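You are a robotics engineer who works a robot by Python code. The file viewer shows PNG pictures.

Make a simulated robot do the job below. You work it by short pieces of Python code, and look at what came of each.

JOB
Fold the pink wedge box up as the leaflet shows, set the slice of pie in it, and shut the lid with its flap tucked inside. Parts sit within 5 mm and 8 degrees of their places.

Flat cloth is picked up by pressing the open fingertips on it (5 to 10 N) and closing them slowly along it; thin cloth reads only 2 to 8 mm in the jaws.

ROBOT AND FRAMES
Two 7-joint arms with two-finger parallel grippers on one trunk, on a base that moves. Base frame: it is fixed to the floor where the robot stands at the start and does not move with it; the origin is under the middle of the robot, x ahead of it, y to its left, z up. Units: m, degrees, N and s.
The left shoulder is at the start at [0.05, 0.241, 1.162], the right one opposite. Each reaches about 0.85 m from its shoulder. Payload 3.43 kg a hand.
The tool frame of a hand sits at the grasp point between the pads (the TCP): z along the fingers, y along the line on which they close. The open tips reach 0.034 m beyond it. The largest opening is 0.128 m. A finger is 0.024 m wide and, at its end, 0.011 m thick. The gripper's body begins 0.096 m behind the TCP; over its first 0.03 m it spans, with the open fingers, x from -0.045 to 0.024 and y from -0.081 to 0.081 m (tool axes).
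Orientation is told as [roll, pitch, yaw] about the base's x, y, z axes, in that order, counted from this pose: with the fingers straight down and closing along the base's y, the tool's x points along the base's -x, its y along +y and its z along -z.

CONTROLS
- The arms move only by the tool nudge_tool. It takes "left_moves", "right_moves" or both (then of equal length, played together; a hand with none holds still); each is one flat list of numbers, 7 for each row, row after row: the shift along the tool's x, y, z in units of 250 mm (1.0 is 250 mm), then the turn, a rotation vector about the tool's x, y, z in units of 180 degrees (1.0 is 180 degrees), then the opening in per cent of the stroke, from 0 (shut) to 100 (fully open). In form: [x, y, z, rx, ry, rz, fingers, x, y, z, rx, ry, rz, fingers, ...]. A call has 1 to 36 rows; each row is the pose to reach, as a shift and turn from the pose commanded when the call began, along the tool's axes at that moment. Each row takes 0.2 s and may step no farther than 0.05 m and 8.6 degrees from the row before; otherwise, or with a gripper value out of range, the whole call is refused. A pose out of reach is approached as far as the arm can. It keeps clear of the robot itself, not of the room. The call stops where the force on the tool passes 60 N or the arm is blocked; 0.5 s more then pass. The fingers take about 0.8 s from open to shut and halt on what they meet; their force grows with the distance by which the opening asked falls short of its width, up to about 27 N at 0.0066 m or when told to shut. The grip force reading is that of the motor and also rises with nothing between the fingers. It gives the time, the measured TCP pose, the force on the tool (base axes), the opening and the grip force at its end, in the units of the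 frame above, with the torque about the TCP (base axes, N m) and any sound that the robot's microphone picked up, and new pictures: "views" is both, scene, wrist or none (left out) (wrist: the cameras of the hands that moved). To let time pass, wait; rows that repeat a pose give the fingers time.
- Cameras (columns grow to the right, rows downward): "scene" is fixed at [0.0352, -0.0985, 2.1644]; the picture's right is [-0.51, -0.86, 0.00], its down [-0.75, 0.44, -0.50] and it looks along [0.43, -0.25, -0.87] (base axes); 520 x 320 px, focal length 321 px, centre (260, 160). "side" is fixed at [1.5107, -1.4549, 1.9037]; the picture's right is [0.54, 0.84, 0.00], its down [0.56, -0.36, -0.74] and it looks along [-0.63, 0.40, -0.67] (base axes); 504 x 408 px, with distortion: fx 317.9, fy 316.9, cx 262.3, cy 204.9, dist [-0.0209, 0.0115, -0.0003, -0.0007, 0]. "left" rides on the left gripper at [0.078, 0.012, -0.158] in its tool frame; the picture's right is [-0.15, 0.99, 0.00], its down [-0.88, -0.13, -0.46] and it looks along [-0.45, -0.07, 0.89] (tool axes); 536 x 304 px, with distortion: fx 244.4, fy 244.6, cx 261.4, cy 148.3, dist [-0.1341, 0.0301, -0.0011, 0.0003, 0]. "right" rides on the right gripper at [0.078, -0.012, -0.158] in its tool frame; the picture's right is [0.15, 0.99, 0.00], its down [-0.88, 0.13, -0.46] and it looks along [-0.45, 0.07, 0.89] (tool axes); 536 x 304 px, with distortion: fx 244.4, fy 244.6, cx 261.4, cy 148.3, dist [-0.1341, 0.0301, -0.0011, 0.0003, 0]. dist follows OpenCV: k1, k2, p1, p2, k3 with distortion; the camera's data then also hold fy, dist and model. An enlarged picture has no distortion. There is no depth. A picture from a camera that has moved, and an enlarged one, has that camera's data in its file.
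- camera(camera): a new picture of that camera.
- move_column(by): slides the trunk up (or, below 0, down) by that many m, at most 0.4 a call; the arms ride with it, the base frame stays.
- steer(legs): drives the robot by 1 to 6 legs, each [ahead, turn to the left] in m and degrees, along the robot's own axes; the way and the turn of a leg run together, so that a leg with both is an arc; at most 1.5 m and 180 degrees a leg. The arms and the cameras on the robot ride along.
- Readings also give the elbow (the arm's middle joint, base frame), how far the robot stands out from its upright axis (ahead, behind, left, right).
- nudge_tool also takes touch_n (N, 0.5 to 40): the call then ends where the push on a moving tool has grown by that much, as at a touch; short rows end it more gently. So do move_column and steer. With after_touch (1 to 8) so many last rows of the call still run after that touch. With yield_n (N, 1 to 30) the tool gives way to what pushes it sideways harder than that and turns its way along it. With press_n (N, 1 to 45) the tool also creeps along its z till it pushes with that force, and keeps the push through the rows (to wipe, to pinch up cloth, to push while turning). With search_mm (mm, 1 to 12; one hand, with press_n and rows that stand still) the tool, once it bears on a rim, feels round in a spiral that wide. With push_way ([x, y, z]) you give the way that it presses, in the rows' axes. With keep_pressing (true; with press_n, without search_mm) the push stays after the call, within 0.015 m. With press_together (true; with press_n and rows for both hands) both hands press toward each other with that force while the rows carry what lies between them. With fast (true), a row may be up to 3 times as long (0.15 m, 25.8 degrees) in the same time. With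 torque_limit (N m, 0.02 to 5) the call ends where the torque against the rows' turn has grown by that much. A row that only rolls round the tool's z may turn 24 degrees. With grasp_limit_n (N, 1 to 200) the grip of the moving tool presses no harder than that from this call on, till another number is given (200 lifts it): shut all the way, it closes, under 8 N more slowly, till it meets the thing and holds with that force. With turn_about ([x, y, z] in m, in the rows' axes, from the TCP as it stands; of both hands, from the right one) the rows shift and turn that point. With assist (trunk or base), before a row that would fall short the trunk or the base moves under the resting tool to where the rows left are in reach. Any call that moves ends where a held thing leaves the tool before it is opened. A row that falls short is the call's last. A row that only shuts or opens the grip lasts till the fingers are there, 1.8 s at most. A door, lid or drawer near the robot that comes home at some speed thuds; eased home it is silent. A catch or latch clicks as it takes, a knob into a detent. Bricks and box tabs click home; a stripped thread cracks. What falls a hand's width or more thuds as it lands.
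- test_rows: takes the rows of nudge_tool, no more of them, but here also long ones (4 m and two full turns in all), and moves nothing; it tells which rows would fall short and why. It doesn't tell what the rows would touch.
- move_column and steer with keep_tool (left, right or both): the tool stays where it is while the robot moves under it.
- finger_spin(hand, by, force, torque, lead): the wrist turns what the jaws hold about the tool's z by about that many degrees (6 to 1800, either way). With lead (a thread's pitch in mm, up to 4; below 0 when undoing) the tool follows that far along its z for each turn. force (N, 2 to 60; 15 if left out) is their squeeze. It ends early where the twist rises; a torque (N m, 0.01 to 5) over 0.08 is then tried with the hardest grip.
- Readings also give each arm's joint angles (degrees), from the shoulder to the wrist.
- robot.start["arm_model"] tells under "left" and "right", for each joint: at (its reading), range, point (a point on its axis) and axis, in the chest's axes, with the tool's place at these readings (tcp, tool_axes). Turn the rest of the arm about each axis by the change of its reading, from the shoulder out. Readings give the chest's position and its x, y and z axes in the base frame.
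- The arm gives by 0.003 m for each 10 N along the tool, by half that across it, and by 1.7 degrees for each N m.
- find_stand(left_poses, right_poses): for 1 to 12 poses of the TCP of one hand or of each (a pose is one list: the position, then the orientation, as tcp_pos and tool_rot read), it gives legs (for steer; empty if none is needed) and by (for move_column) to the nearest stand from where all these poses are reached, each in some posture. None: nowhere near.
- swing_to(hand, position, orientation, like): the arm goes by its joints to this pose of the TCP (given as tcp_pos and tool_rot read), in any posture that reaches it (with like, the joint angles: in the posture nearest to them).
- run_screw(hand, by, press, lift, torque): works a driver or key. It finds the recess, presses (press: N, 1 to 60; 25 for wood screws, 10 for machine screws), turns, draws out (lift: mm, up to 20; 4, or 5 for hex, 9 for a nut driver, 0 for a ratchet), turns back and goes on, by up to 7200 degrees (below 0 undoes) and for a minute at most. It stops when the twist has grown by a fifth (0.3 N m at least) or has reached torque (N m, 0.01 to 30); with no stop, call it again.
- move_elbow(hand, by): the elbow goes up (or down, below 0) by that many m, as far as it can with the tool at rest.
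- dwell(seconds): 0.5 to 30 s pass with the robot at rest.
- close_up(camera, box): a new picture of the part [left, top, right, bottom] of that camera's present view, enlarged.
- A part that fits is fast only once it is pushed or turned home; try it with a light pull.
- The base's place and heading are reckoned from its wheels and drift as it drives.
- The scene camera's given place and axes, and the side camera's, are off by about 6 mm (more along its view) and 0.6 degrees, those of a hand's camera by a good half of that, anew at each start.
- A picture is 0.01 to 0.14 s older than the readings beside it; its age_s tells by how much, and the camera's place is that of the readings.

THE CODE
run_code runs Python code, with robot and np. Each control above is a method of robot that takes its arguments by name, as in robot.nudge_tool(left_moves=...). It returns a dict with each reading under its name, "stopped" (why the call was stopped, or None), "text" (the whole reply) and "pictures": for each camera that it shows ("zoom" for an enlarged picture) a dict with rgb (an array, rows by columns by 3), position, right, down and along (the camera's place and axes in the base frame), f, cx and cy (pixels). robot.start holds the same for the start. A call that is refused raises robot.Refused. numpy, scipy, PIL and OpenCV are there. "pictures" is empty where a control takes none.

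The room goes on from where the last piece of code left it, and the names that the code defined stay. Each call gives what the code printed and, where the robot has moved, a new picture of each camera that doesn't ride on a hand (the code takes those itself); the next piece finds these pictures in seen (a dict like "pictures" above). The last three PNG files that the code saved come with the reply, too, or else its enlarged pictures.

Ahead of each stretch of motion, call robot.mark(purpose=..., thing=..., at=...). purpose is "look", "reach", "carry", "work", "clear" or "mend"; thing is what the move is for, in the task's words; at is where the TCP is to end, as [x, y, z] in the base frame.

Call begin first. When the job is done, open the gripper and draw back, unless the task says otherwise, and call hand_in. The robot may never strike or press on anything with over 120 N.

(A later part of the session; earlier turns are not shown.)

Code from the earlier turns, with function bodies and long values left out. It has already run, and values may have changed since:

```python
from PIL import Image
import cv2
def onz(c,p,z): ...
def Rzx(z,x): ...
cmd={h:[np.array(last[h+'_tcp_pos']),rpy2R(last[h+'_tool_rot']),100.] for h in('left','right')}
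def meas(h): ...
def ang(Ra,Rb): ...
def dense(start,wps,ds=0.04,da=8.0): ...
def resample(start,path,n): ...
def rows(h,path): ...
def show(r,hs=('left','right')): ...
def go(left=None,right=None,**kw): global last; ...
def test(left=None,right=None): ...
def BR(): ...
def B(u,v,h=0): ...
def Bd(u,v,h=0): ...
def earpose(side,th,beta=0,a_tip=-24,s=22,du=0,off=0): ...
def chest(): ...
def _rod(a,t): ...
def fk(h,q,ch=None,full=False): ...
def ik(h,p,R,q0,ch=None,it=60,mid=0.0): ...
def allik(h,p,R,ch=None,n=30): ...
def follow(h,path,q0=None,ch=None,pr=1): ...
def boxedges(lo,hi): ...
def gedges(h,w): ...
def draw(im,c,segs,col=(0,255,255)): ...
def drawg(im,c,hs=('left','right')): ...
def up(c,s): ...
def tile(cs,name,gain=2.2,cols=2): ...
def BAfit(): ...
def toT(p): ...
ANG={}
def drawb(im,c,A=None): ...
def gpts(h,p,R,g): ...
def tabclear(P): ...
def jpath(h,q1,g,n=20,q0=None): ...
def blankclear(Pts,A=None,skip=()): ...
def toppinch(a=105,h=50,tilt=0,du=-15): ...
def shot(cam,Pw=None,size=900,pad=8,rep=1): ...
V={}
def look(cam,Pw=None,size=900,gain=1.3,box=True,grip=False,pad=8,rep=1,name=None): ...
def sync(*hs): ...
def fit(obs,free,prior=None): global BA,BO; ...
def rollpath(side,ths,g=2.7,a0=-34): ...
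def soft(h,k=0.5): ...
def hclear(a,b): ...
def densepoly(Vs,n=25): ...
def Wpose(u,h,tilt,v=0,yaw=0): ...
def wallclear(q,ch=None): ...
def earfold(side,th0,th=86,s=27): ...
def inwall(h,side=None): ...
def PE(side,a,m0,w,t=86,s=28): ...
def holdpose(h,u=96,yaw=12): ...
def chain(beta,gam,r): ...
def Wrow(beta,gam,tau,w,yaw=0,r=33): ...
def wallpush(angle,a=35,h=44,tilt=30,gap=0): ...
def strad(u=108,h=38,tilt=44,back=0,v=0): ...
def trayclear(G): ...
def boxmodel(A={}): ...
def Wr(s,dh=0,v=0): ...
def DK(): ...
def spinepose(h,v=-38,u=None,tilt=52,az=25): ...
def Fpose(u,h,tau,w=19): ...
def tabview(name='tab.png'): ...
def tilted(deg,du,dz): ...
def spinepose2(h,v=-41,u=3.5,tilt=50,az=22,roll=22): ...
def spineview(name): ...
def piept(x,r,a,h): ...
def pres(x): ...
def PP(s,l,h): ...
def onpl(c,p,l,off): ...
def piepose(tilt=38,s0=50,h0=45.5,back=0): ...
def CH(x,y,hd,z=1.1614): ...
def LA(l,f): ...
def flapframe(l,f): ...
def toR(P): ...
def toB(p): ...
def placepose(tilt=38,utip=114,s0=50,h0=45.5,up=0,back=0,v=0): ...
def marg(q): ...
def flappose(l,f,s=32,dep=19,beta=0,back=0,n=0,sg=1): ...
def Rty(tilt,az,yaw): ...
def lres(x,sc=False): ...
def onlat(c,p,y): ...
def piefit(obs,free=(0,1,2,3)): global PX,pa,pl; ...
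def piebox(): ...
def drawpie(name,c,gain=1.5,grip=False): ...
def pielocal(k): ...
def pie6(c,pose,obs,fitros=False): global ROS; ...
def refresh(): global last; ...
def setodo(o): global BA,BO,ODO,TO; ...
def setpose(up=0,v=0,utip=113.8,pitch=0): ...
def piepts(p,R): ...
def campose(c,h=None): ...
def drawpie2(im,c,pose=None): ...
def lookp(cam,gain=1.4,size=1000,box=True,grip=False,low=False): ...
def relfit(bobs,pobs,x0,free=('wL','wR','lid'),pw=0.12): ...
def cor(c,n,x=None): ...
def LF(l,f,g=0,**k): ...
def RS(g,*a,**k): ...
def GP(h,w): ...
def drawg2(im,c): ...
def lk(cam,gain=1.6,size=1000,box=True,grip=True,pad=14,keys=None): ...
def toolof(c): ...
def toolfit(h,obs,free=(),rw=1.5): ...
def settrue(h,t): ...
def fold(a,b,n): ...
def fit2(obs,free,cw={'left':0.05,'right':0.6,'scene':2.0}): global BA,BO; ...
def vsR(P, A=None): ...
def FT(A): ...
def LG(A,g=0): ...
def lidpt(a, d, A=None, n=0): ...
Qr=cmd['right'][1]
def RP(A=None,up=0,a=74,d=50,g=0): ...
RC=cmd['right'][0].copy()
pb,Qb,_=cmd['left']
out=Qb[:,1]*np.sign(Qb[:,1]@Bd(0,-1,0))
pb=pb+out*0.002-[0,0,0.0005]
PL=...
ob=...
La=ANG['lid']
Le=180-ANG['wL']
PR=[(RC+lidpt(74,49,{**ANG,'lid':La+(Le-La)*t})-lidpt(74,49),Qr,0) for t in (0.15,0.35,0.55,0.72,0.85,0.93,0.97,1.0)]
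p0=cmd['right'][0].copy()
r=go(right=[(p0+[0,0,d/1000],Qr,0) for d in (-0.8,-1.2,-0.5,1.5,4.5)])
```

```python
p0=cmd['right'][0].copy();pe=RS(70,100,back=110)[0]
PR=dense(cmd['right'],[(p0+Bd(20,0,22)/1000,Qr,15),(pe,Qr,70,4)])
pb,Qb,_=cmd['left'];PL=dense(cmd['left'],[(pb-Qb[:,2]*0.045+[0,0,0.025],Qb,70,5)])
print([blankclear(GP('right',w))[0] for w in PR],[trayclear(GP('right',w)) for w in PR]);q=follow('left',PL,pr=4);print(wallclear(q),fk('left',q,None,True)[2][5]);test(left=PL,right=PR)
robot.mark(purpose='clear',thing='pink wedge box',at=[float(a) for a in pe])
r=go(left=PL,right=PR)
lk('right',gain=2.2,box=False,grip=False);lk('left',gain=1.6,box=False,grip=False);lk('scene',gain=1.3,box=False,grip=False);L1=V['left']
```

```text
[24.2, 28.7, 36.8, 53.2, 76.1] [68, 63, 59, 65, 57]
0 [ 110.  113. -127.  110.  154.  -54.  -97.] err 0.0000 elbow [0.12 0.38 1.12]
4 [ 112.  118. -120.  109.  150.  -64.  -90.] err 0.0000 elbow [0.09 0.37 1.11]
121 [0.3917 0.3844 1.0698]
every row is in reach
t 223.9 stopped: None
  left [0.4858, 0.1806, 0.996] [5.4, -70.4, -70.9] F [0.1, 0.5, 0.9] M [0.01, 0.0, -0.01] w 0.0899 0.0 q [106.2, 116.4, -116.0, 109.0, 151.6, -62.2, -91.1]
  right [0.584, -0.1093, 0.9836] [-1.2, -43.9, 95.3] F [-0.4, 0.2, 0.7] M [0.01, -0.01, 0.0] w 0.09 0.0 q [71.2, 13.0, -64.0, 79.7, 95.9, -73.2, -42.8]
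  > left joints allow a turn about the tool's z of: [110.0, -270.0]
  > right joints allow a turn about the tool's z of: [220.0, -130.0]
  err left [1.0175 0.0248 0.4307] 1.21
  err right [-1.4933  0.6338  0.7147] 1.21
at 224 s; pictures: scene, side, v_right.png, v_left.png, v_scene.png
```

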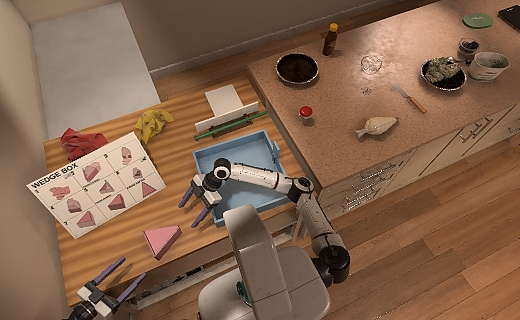

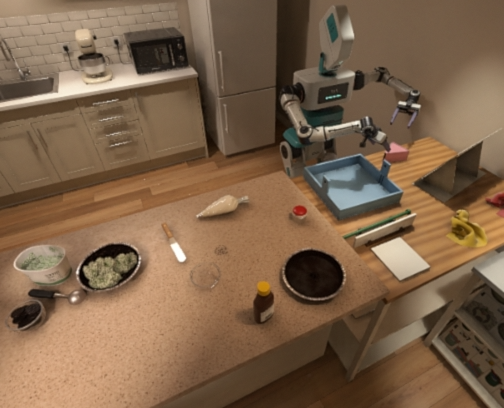

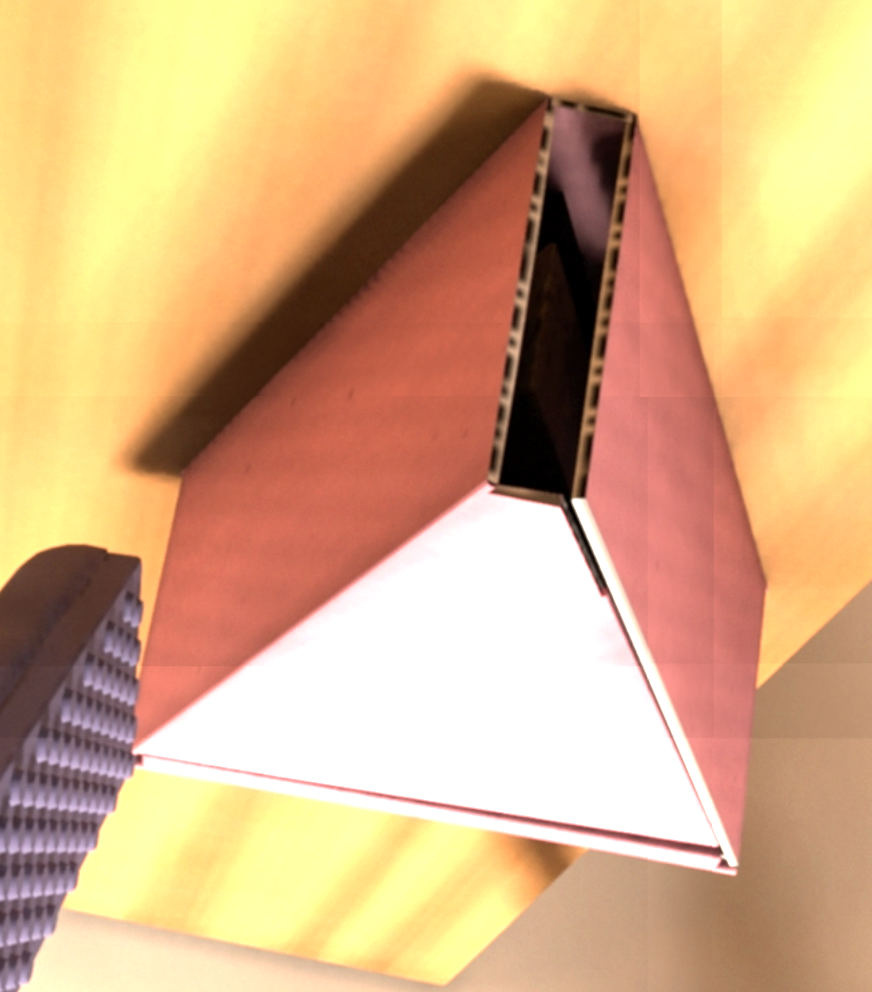

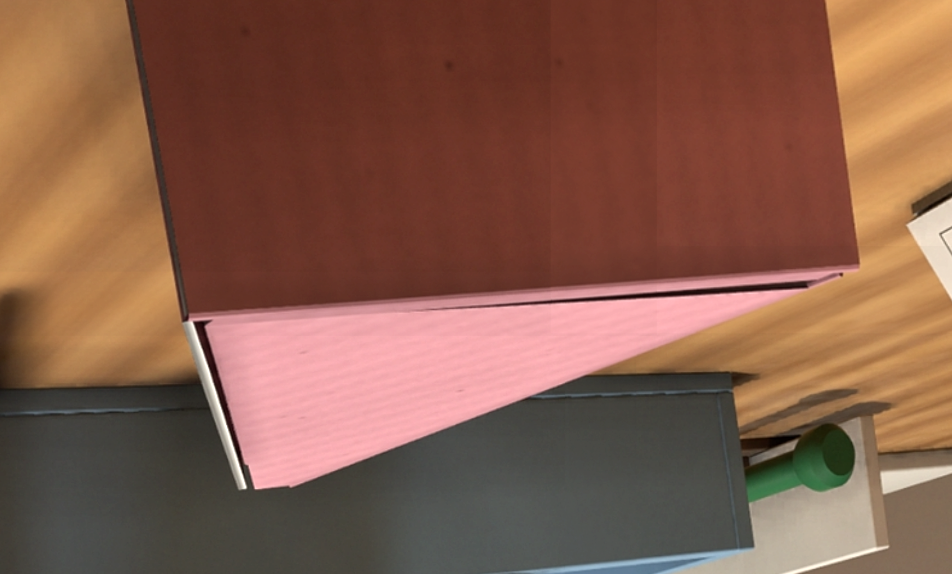

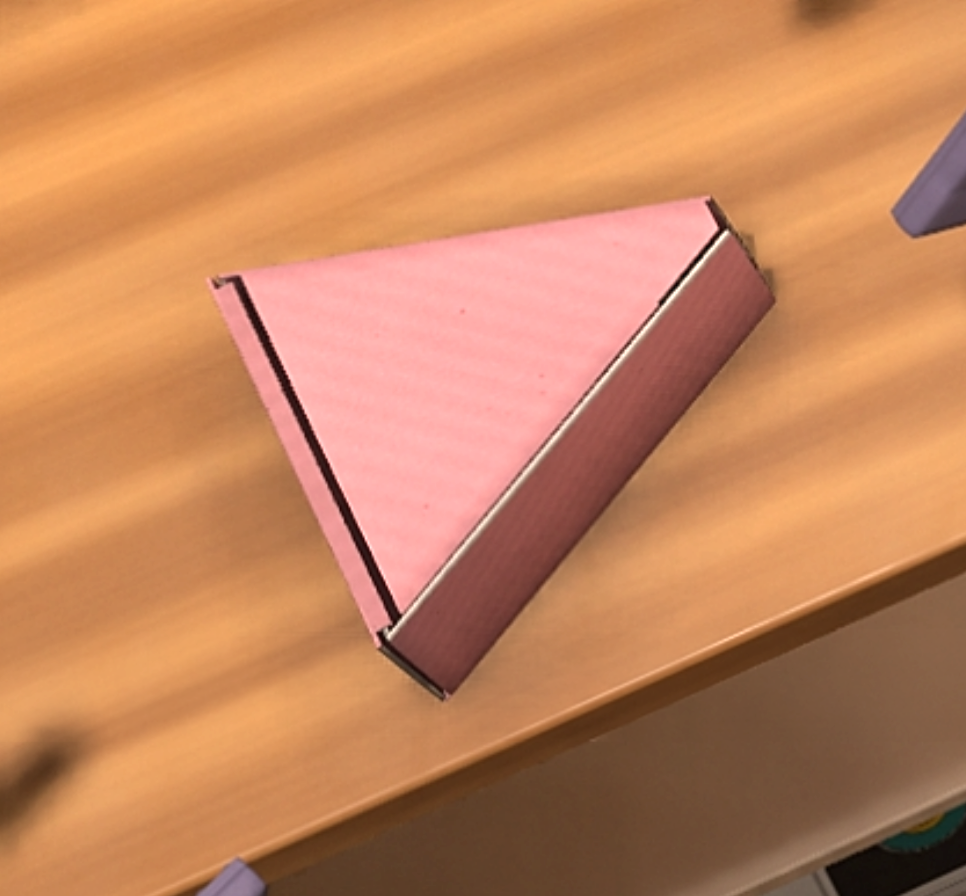

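```python
ob=[('scene',)+o for o in[('wR',1,(773,298)),('wR',2,(727,233)),('wR',3,(389,637)),('wR',0,(449,694)),('back',2,(209,278)),('lid',0,(241,277)),('lid',1,(707,199)),('lid',3,(400,615)),('flap',3,(660,303))]]\
 +[('right',)+o for o in[('wL',1,(549,100)),('wR',1,(634,117)),('wR',2,(579,500)),('wL',2,(493,485)),('lid',2,(563,501)),('flap',3,(605,594)),('lid',3,(717,843)),('wR',3,(734,864)),('wL',0,(185,474)),('wR',0,(765,586))]]\
 +[('left',)+o for o in[('back',1,(189,318)),('back',2,(859,267)),('lid',0,(809,285)),('wR',2,(242,488)),('lid',2,(256,488)),('lid',1,(292,486))]]
o=fit2(ob,['x','y','yaw','lift','pitch','wL','wR','lid','back'],cw={'left':.05,'right':.05,'scene':2})
print('lid corner vs right rim',vsR(boxmodel(ANG)['lid'][3]))
c=V['right'];Mb=boxmodel(ANG)['base'];zf=Mb[1:3,2].mean()+o['right'][2]/1000
print('pie tip',toB(onz(c,(560,189),zf+.00075)-o['right']/1000),'floor tip',toB(onz(c,(591,108),zf)-o['right']/1000))
r=robot.dwell(seconds=5);last=r;show(r)
R1=V['right']
Pw=np.vstack(list(boxmodel(ANG).values()))
c=shot('right',Pw,1000,14,rep=3);Image.fromarray((255*(c['rgb']/255.)**0.5).astype(np.uint8)).save('v_right.png')
lk('left',gain=1.6,box=False,grip=False)
ims=[]
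for cam in('scene','side'):
    a=robot.start['pictures'][cam]['rgb'];b=robot.camera(camera=cam)['pictures'][cam]['rgb'];ims.append(cv2.resize(np.hstack([a,b,cv2.convertScaleAbs(cv2.absdiff(a,b),alpha=3)]),(1800,int(a.shape[0]*600/a.shape[1]))))
Image.fromarray(np.vstack(ims)).save('cmp.png')
```

```text
dBO [-0.4 -0.2  0. ] dBA 0.0 {'lift': 4.8, 'pitch': 0.2, 'wL': 90.3, 'wR': 90.4, 'lid': 90.7, 'back': 90.0} {'left': array([-0.1,  0.9, -0.3]), 'right': array([ 0.7, -0.8, -3.9]), 'scene': array([-0., -0.,  0.])} 
res [ 0.6  0.5  0.3 -0.8 -0.2  0.4  0.8  0.  -0.6  0.1 -0.5 -0.1  0.7 -1.   1.6 -1.2 -2.9  2.1  0.1 -0.2  0.4  0.1  0.8  0.2  0.4 -0.1 -0.4 -0.2  0.5
  1.2 -0.1 -0.1 -0.5  0.3 -0.2 -0.3 -1.1 -0.9 -1.   0.6  0.2  0.7  0.2  0.1  0.3  0.   0.4 -0.7  0.  -0.7]
lid corner vs right rim [[ 8.4  2.  -1.7]]
pie tip [111.5933   1.7528   5.0938] floor tip [129.8404   0.3599   4.3438]
t 228.9 stopped: None
  left [0.486, 0.1802, 0.996] [5.4, -70.4, -71.0] F [-1.1, -0.8, 0.4] M [0.03, -0.02, 0.0] w 0.0899 0.1 q [106.3, 116.4, -116.1, 109.0, 151.7, -62.2, -91.1]
  right [0.5842, -0.109, 0.9835] [-1.0, -43.8, 95.3] F [0.1, 0.8, -0.2] M [0.01, -0.01, 0.0] w 0.09 0.0 q [71.2, 12.9, -64.0, 79.6, 95.9, -73.2, -42.8]
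  > left_mean force: [-0.02, 0.02, 0.06]
  > right_mean force: [-0.09, -0.01, -0.02]
at 229 s; pictures: scene, side, v_right.png, v_left.png, cmp.png
```

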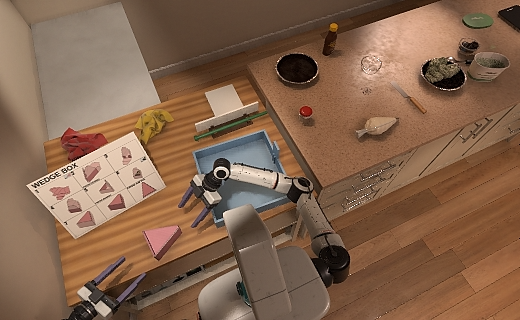

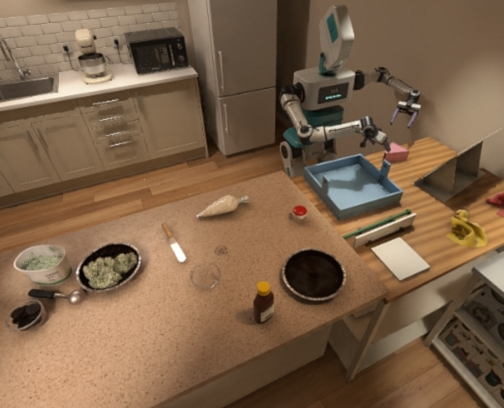

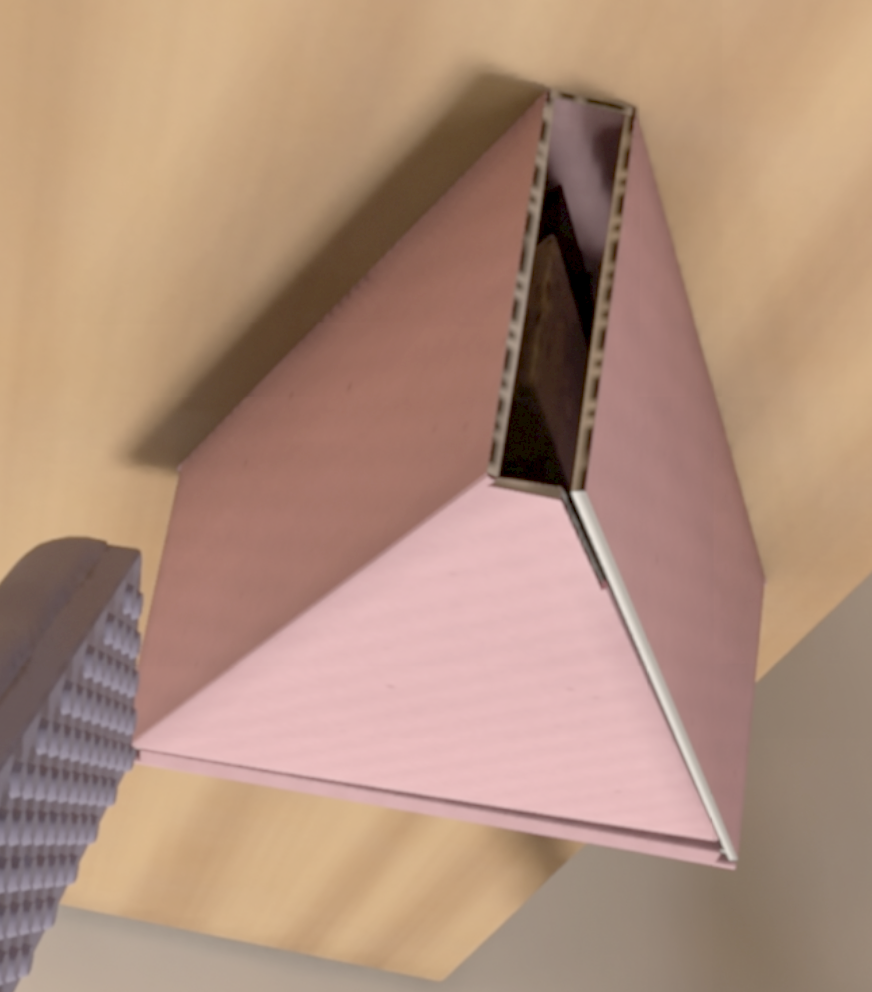

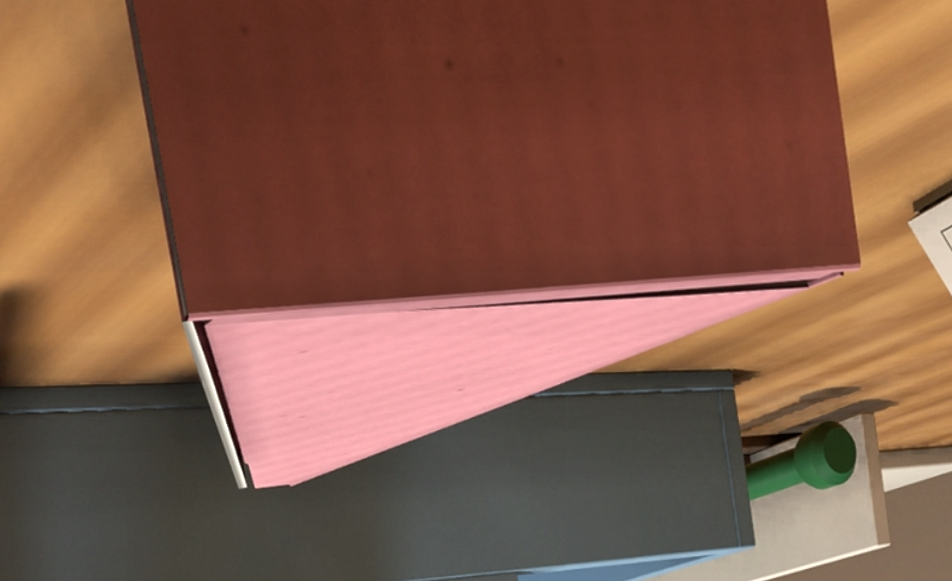

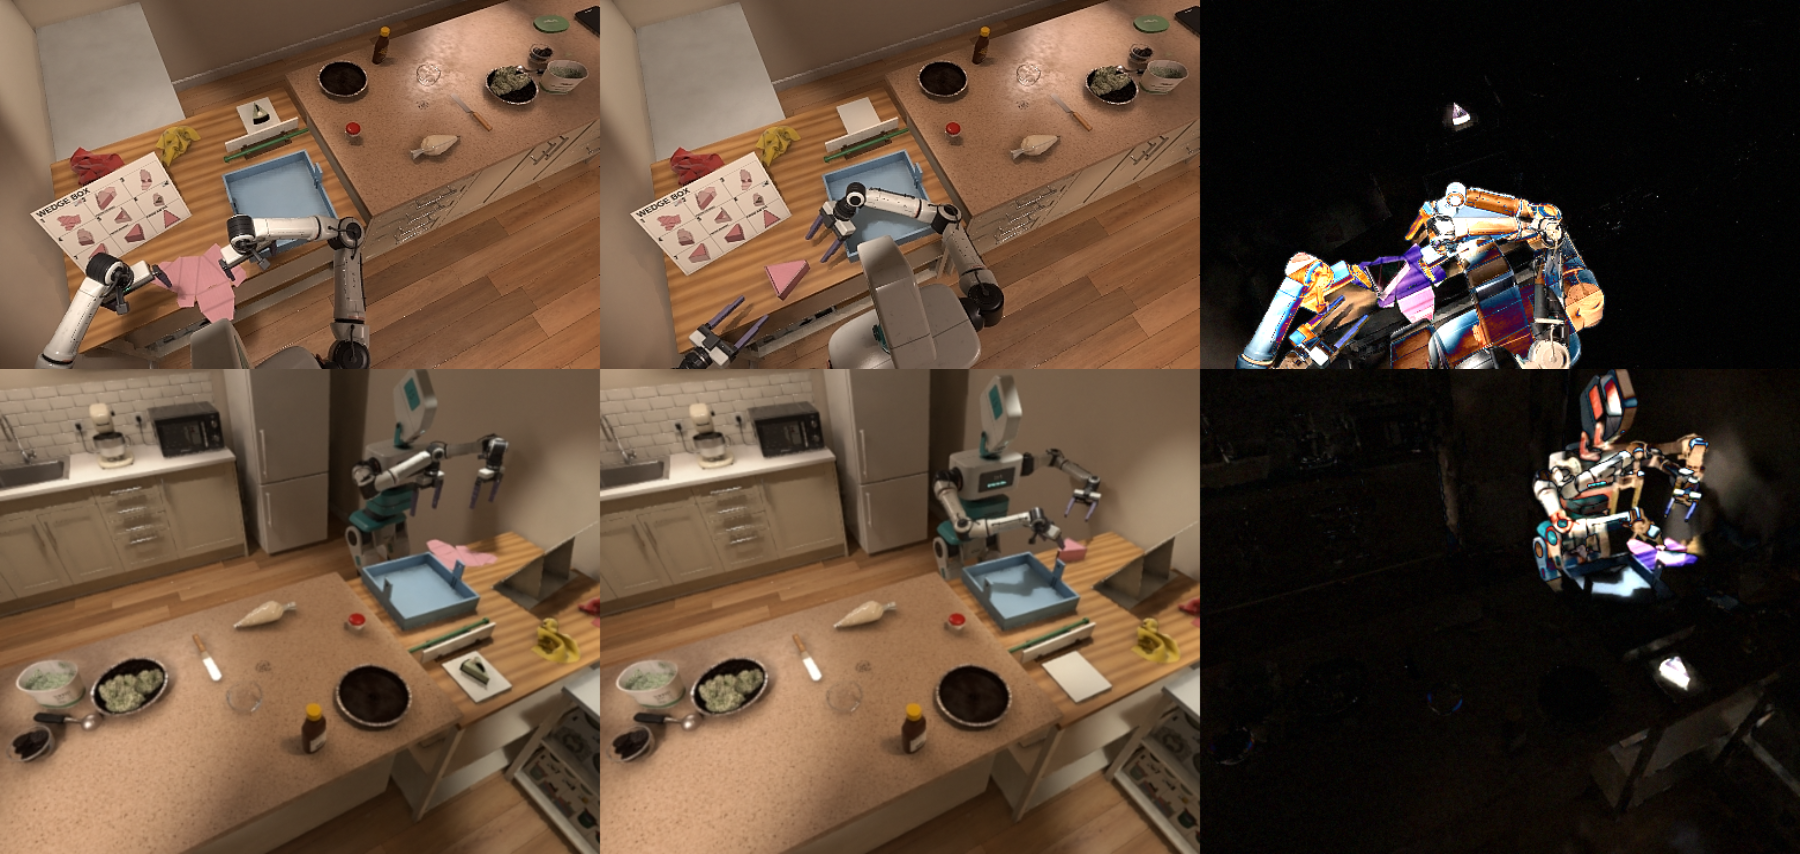

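Request:
hand_in()

```text
Handed in.
```

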